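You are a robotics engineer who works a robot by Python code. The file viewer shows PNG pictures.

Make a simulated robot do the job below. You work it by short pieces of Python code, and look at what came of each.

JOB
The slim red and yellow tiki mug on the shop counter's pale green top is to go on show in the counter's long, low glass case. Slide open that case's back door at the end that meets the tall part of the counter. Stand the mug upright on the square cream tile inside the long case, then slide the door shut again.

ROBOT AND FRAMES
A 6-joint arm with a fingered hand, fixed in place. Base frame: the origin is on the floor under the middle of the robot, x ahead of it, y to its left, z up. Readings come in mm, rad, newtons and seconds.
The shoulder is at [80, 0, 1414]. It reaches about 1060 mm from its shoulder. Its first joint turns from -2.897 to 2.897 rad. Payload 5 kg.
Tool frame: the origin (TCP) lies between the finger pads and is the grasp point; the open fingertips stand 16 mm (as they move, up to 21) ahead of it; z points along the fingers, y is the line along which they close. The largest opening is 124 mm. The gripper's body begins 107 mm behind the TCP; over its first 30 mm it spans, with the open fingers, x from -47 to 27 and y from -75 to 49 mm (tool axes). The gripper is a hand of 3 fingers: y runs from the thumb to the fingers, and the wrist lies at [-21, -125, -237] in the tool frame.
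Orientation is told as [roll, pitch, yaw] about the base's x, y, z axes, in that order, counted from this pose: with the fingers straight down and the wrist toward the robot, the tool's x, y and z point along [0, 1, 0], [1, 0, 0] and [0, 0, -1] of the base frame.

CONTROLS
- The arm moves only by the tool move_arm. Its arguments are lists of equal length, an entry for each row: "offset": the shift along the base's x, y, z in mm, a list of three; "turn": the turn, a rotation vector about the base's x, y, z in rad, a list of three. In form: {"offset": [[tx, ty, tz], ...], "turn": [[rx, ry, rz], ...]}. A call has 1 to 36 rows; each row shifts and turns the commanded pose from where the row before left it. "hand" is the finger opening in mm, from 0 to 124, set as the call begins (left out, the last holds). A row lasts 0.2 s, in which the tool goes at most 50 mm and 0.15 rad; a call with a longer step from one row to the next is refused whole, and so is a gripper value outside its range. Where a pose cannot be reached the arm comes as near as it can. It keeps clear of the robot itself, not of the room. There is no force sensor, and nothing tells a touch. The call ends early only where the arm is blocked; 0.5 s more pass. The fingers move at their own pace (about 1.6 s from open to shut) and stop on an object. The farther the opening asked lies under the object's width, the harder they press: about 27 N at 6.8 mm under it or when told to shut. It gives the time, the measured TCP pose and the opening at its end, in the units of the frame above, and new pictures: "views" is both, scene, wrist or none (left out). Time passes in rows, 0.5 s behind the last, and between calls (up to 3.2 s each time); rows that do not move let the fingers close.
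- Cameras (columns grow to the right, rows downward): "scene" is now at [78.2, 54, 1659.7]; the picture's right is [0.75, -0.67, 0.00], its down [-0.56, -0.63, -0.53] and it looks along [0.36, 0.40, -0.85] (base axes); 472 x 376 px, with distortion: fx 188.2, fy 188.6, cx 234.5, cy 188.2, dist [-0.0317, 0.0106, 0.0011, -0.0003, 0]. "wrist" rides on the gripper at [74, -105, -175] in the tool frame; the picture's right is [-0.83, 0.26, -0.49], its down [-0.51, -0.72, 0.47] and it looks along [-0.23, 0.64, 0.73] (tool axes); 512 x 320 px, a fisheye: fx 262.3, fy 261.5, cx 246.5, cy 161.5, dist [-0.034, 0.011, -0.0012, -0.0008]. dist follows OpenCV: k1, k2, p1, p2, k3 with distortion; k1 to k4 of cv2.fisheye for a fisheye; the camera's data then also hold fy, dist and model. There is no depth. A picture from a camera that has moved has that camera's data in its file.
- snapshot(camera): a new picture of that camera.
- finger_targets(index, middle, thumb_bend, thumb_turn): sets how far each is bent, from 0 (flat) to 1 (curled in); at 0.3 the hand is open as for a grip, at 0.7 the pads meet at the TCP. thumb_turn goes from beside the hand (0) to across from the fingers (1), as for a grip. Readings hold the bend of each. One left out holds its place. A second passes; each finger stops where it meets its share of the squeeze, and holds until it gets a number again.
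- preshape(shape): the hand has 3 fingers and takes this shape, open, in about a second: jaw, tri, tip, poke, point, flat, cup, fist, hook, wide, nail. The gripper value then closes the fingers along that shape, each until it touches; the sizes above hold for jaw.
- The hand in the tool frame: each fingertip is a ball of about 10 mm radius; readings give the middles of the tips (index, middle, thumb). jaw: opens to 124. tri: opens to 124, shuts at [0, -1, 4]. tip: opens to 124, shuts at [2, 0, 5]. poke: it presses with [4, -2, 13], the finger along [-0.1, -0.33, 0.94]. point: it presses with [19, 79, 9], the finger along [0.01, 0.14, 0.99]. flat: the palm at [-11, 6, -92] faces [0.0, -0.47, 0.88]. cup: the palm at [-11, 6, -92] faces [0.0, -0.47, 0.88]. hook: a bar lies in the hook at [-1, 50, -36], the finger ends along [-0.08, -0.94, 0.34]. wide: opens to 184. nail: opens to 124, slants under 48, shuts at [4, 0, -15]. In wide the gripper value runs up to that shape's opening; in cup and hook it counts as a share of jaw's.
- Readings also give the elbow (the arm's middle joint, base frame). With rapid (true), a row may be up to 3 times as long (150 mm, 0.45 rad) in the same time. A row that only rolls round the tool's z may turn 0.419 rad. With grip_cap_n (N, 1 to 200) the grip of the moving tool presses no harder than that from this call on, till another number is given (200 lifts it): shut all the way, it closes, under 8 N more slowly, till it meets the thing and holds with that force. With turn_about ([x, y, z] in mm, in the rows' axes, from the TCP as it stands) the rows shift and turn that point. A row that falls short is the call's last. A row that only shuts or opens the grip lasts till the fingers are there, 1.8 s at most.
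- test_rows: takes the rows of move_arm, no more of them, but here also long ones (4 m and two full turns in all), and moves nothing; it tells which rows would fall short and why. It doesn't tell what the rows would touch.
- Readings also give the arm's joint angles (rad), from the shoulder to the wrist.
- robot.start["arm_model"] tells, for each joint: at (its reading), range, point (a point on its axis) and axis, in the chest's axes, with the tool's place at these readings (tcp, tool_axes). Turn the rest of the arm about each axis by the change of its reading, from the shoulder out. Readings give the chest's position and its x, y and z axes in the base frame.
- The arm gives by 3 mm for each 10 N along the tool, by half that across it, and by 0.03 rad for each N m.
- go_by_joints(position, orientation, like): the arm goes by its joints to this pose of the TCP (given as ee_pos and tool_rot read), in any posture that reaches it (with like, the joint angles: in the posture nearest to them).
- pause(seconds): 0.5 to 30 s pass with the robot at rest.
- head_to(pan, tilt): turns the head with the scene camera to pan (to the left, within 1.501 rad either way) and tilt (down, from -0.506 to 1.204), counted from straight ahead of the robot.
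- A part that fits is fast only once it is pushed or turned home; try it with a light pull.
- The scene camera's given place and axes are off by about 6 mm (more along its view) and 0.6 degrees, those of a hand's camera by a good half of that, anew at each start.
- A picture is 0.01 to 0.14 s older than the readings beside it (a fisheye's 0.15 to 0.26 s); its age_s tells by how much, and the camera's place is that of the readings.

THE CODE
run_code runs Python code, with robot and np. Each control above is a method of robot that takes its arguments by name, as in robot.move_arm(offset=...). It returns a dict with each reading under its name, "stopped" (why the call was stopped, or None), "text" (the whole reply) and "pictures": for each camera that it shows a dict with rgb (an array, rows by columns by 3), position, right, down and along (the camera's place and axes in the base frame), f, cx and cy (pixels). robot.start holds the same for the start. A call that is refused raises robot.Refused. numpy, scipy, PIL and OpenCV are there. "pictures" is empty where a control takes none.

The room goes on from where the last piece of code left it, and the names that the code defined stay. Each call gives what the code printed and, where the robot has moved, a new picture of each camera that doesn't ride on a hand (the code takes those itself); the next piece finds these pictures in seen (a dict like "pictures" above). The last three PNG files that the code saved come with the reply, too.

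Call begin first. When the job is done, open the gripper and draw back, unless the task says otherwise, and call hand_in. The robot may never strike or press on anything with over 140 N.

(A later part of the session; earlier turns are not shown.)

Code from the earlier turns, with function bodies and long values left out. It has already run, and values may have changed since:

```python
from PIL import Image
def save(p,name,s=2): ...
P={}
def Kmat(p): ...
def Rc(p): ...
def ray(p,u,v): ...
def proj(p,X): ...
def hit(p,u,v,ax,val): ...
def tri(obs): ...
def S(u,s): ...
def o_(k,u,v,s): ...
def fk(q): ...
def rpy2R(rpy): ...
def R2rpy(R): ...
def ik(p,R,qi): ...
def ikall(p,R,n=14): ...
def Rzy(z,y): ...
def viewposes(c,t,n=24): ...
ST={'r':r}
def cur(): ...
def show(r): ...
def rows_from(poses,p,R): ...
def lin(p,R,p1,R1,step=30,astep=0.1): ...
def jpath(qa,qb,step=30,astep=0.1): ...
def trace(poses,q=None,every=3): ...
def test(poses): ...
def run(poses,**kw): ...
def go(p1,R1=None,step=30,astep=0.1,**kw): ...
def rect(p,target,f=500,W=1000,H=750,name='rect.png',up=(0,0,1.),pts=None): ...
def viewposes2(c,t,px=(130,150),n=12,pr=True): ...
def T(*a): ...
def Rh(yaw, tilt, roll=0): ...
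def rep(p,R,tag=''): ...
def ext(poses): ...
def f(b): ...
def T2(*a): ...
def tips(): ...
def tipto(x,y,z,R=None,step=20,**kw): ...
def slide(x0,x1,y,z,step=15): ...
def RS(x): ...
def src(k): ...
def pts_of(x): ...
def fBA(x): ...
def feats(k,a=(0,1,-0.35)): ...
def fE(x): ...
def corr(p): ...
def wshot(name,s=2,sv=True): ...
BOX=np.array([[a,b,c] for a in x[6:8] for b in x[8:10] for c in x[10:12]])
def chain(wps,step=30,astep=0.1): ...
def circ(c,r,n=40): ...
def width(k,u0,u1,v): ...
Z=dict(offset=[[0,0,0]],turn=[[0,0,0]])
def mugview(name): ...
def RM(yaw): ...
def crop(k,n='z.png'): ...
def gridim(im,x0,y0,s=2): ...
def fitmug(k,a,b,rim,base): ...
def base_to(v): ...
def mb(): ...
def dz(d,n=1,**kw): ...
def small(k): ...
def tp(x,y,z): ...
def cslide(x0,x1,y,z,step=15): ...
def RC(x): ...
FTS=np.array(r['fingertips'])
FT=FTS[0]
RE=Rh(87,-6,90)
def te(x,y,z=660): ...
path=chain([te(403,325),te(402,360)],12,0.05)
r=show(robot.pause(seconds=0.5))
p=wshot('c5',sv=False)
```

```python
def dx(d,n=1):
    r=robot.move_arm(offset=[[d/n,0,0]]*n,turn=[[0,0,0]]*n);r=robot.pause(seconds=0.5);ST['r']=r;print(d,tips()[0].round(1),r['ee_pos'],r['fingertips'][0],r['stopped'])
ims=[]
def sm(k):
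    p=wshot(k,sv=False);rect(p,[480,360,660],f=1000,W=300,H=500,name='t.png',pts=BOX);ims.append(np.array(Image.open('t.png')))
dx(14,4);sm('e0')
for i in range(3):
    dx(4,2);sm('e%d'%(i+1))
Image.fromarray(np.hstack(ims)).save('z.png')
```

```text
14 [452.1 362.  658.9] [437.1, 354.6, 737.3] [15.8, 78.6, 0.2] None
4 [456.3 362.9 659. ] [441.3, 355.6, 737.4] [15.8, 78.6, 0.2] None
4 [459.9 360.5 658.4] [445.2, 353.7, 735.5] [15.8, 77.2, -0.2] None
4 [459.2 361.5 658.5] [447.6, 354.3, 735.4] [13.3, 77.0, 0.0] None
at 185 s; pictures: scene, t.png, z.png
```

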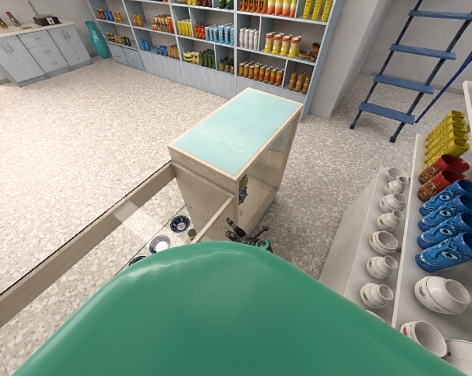

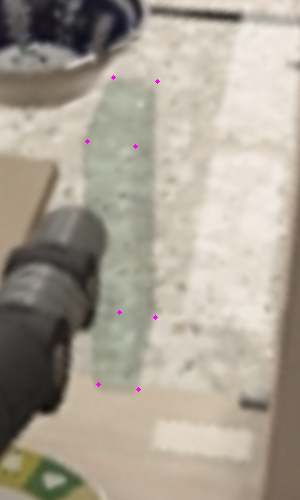

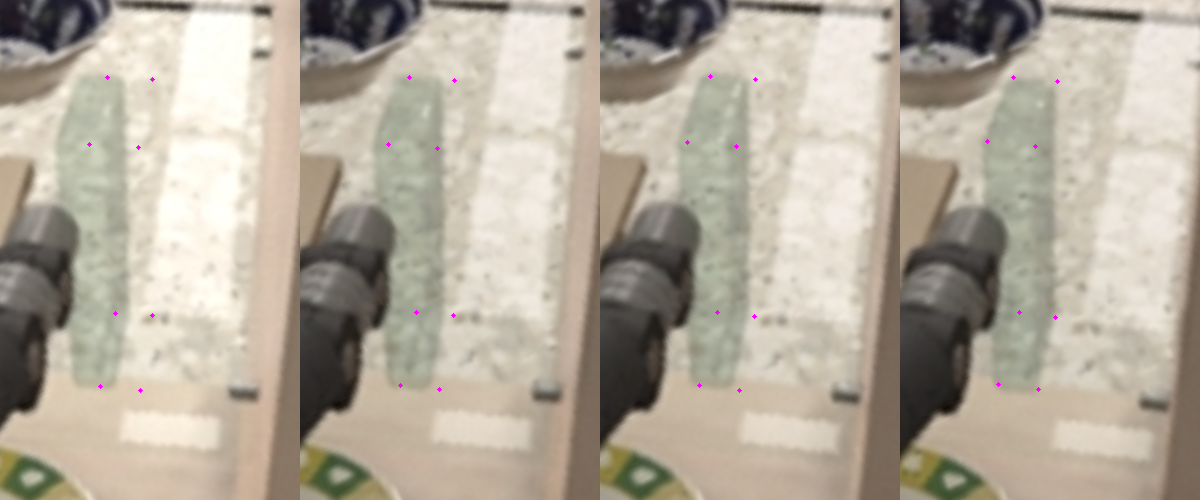

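```python
dx(2.5,2);dx(-24,4)
r=show(robot.move_arm(offset=[[0,-12,0]]*7,turn=[[0,0,0]]*7))
FT9=np.array([19.1,76.6,-0.1])
go(np.array([475.5,262.7,745.9]),rpy2R([-3.105,1.5,1.695]))
p=wshot('f1')
A=rect(corr(P['w9']),[480,360,660],f=900,W=600,H=600,name='t.png',pts=BOX);a=np.array(Image.open('t.png'))
B=rect(p,[480,360,660],f=900,W=600,H=600,name='t.png',pts=BOX);b=np.array(Image.open('t.png'))
Image.fromarray(np.hstack([a,b])).save('z.png')
```

```text
2.5 [460.5 360.7 659.2] [450.1, 354.5, 735.9] [12.7, 76.6, -0.4] None
-24 [449.  360.4 661.8] [429.8, 353.4, 739.6] [19.0, 78.2, -0.1] None
t 189.3 pos [428.2, 270.1, 737.2] rpy [-3.125, 1.467, 1.537] gap 160.5 q [-0.072, -0.138, 0.0, 1.368, 1.084, -1.297, 1.335] stopped None
t 190.2 pos [479.1, 263.8, 746.0] rpy [3.11, 1.497, 1.627] gap 160.5 q [-0.042, 0.047, 0.0, 1.222, 1.011, -1.443, 1.29] stopped None
at 191 s; pictures: scene, f1.png, t.png, z.png
```

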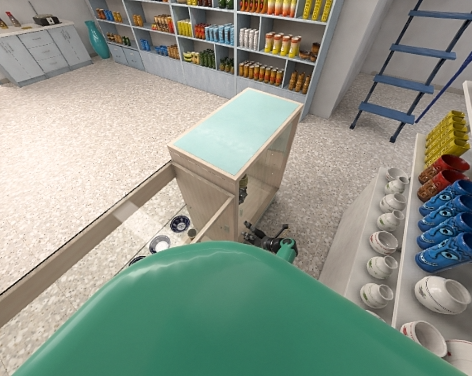

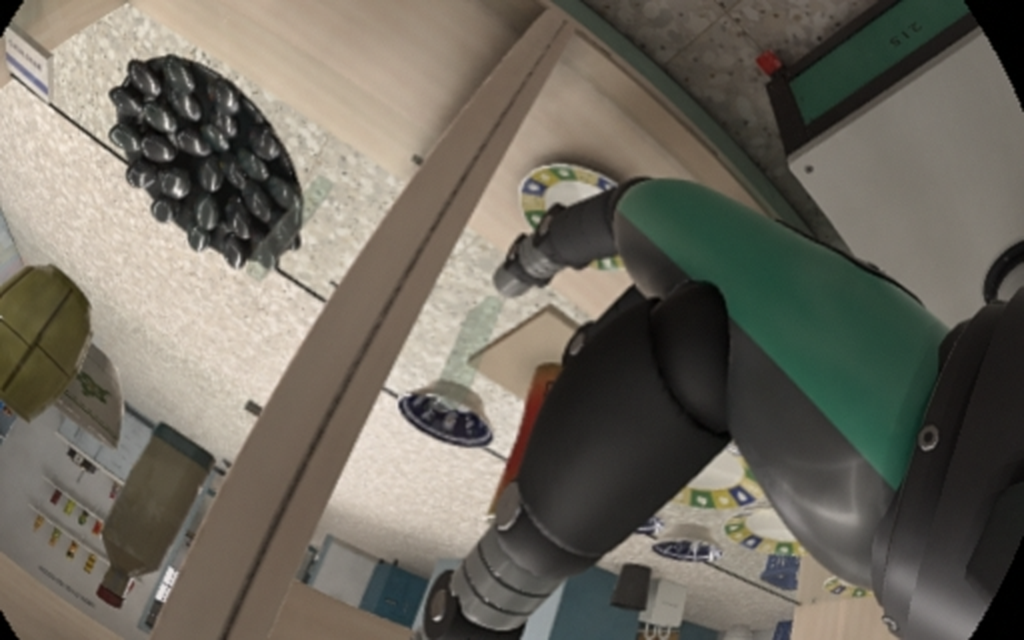

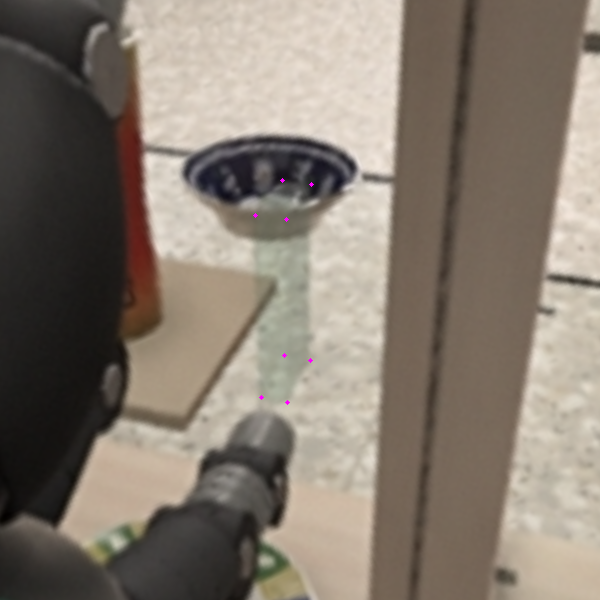

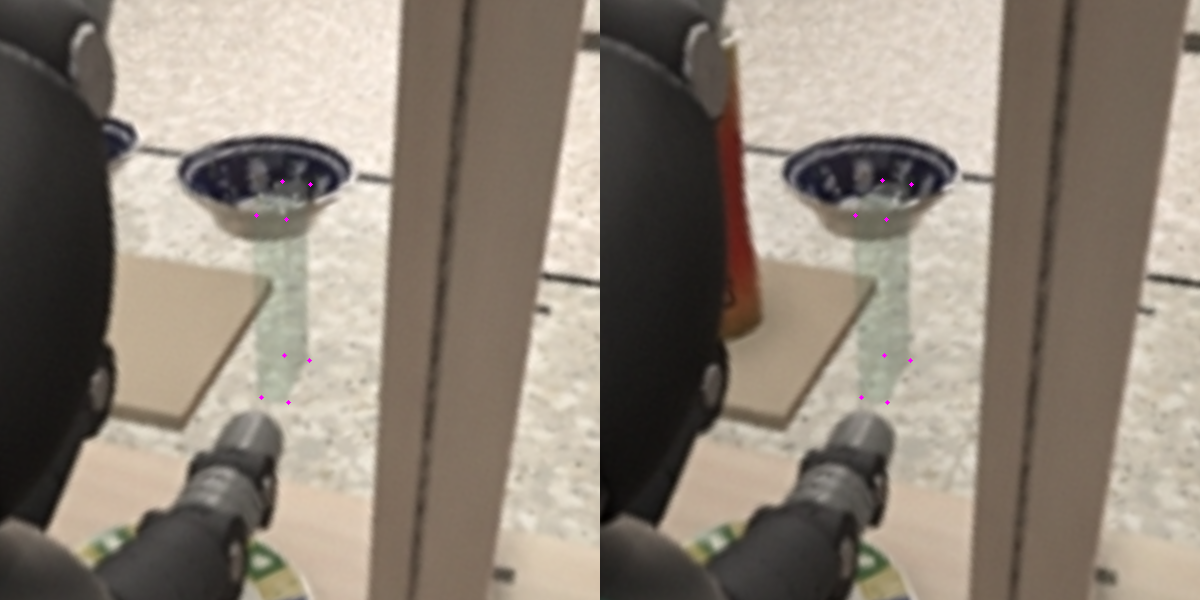

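```python
path=chain([([480,170,770],Rh(100,15,50)),([450,150,760],Rh(112,28,0))],25,0.1);test(path);run(path)
show(robot.preshape(shape='jaw'));show(robot.move_arm(hand=124,**Z))
p=wshot('f2',sv=False);rect(p,[380,420,660],f=700,name='f2.png')
r=robot.head_to(pan=1.5,tilt=0.9);s1=r['pictures']['scene']
im=np.vstack([P['h0']['rgb'][150:290],s1['rgb'][150:290]]);Image.fromarray(im).resize((472*3,280*3),Image.LANCZOS).save('z.png')
```

```text
every row is in reach
fingertips at the last pose, as now bent (base frame): [[517.0, 187.0, 777.0], [465.0, 83.0, 781.0], [361.0, 107.0, 767.0]]
t 194.6 pos [447.5, 149.0, 761.3] rpy [1.083, -0.003, 0.375] gap 160.5 q [0.295, -0.08, 0.0, 1.36, 1.213, -1.431, -0.571] stopped None
t 195.5 pos [447.6, 149.0, 761.4] rpy [1.084, 0.0, 0.375] gap 112.8 q [0.295, -0.08, 0.0, 1.36, 1.211, -1.431, -0.567] stopped None
t 195.9 pos [447.6, 149.0, 761.4] rpy [1.084, 0.0, 0.375] gap 117.7 q [0.295, -0.08, 0.0, 1.36, 1.211, -1.431, -0.567] stopped None
at 199 s; pictures: scene, f2.png, z.png
```

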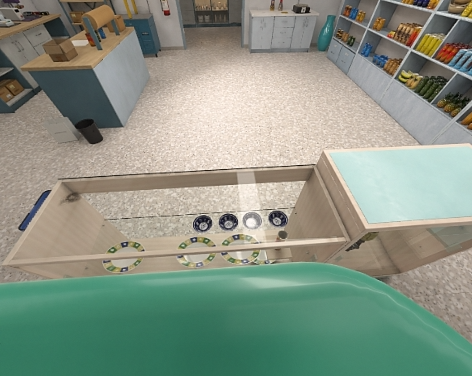

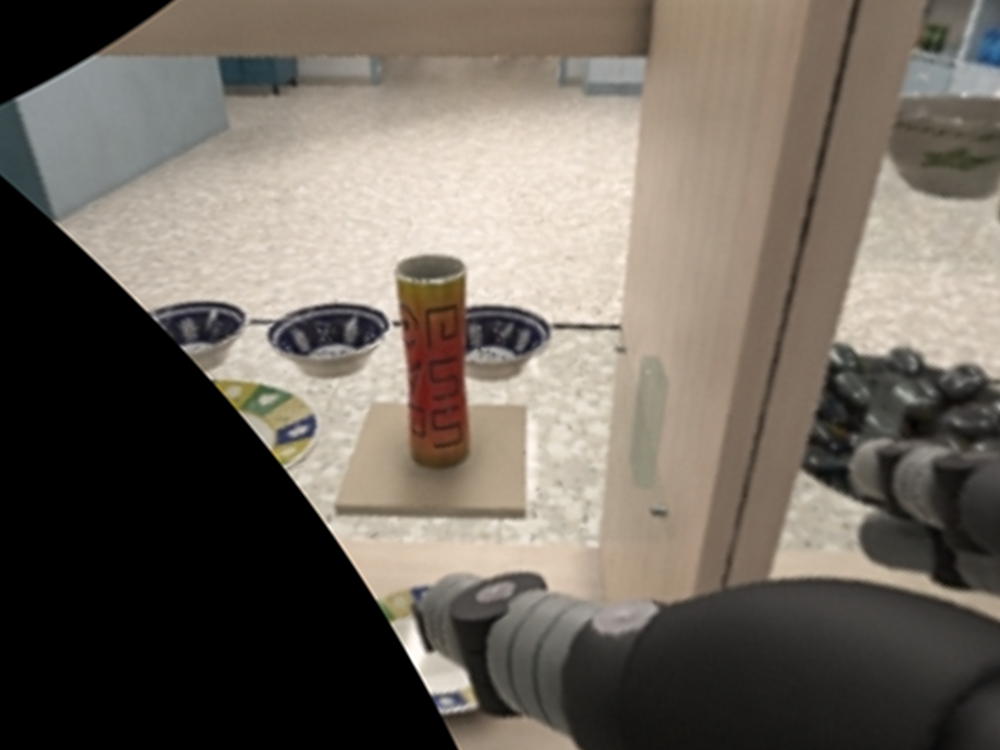

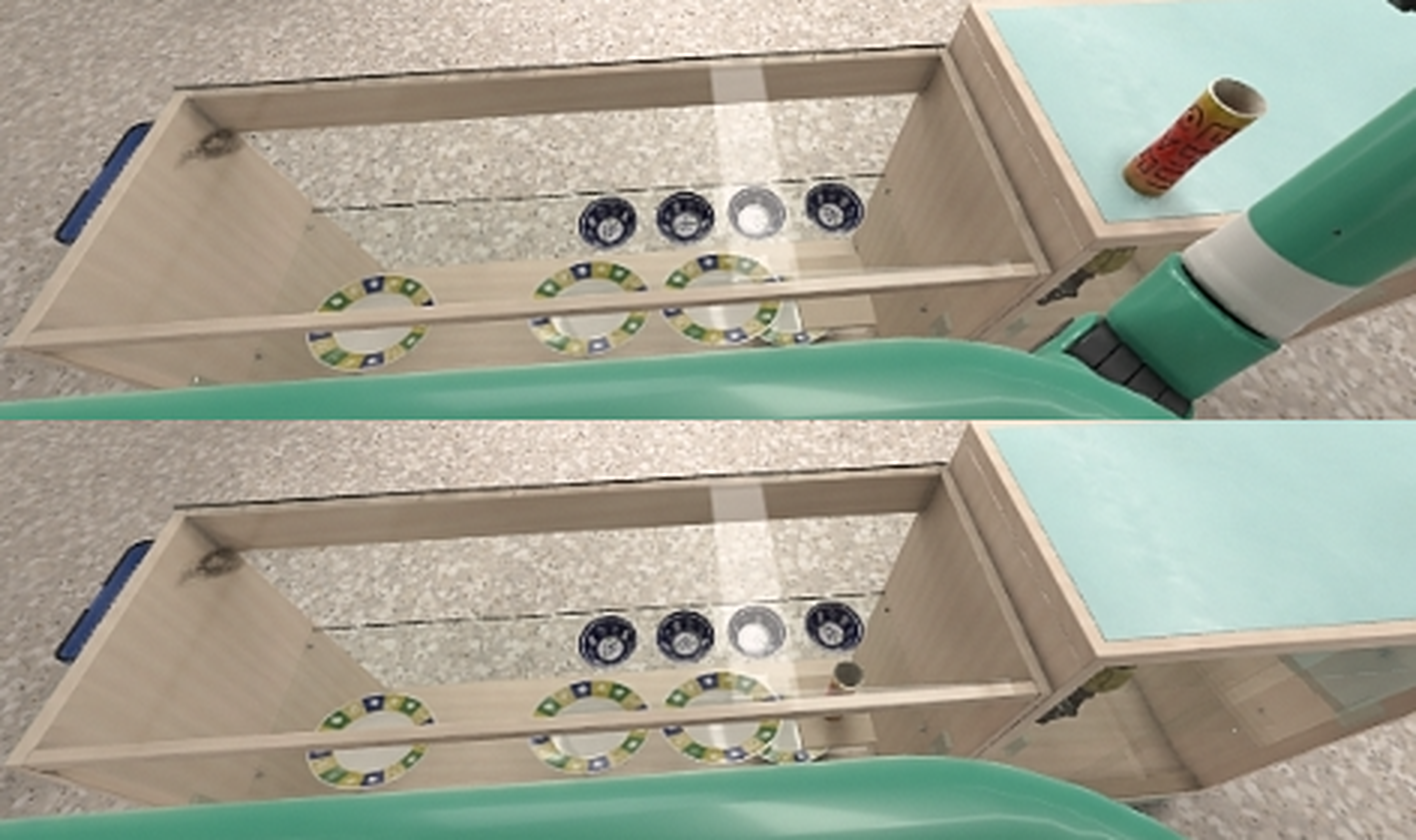

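Request:
hand_in()

```text
Handed in.
```

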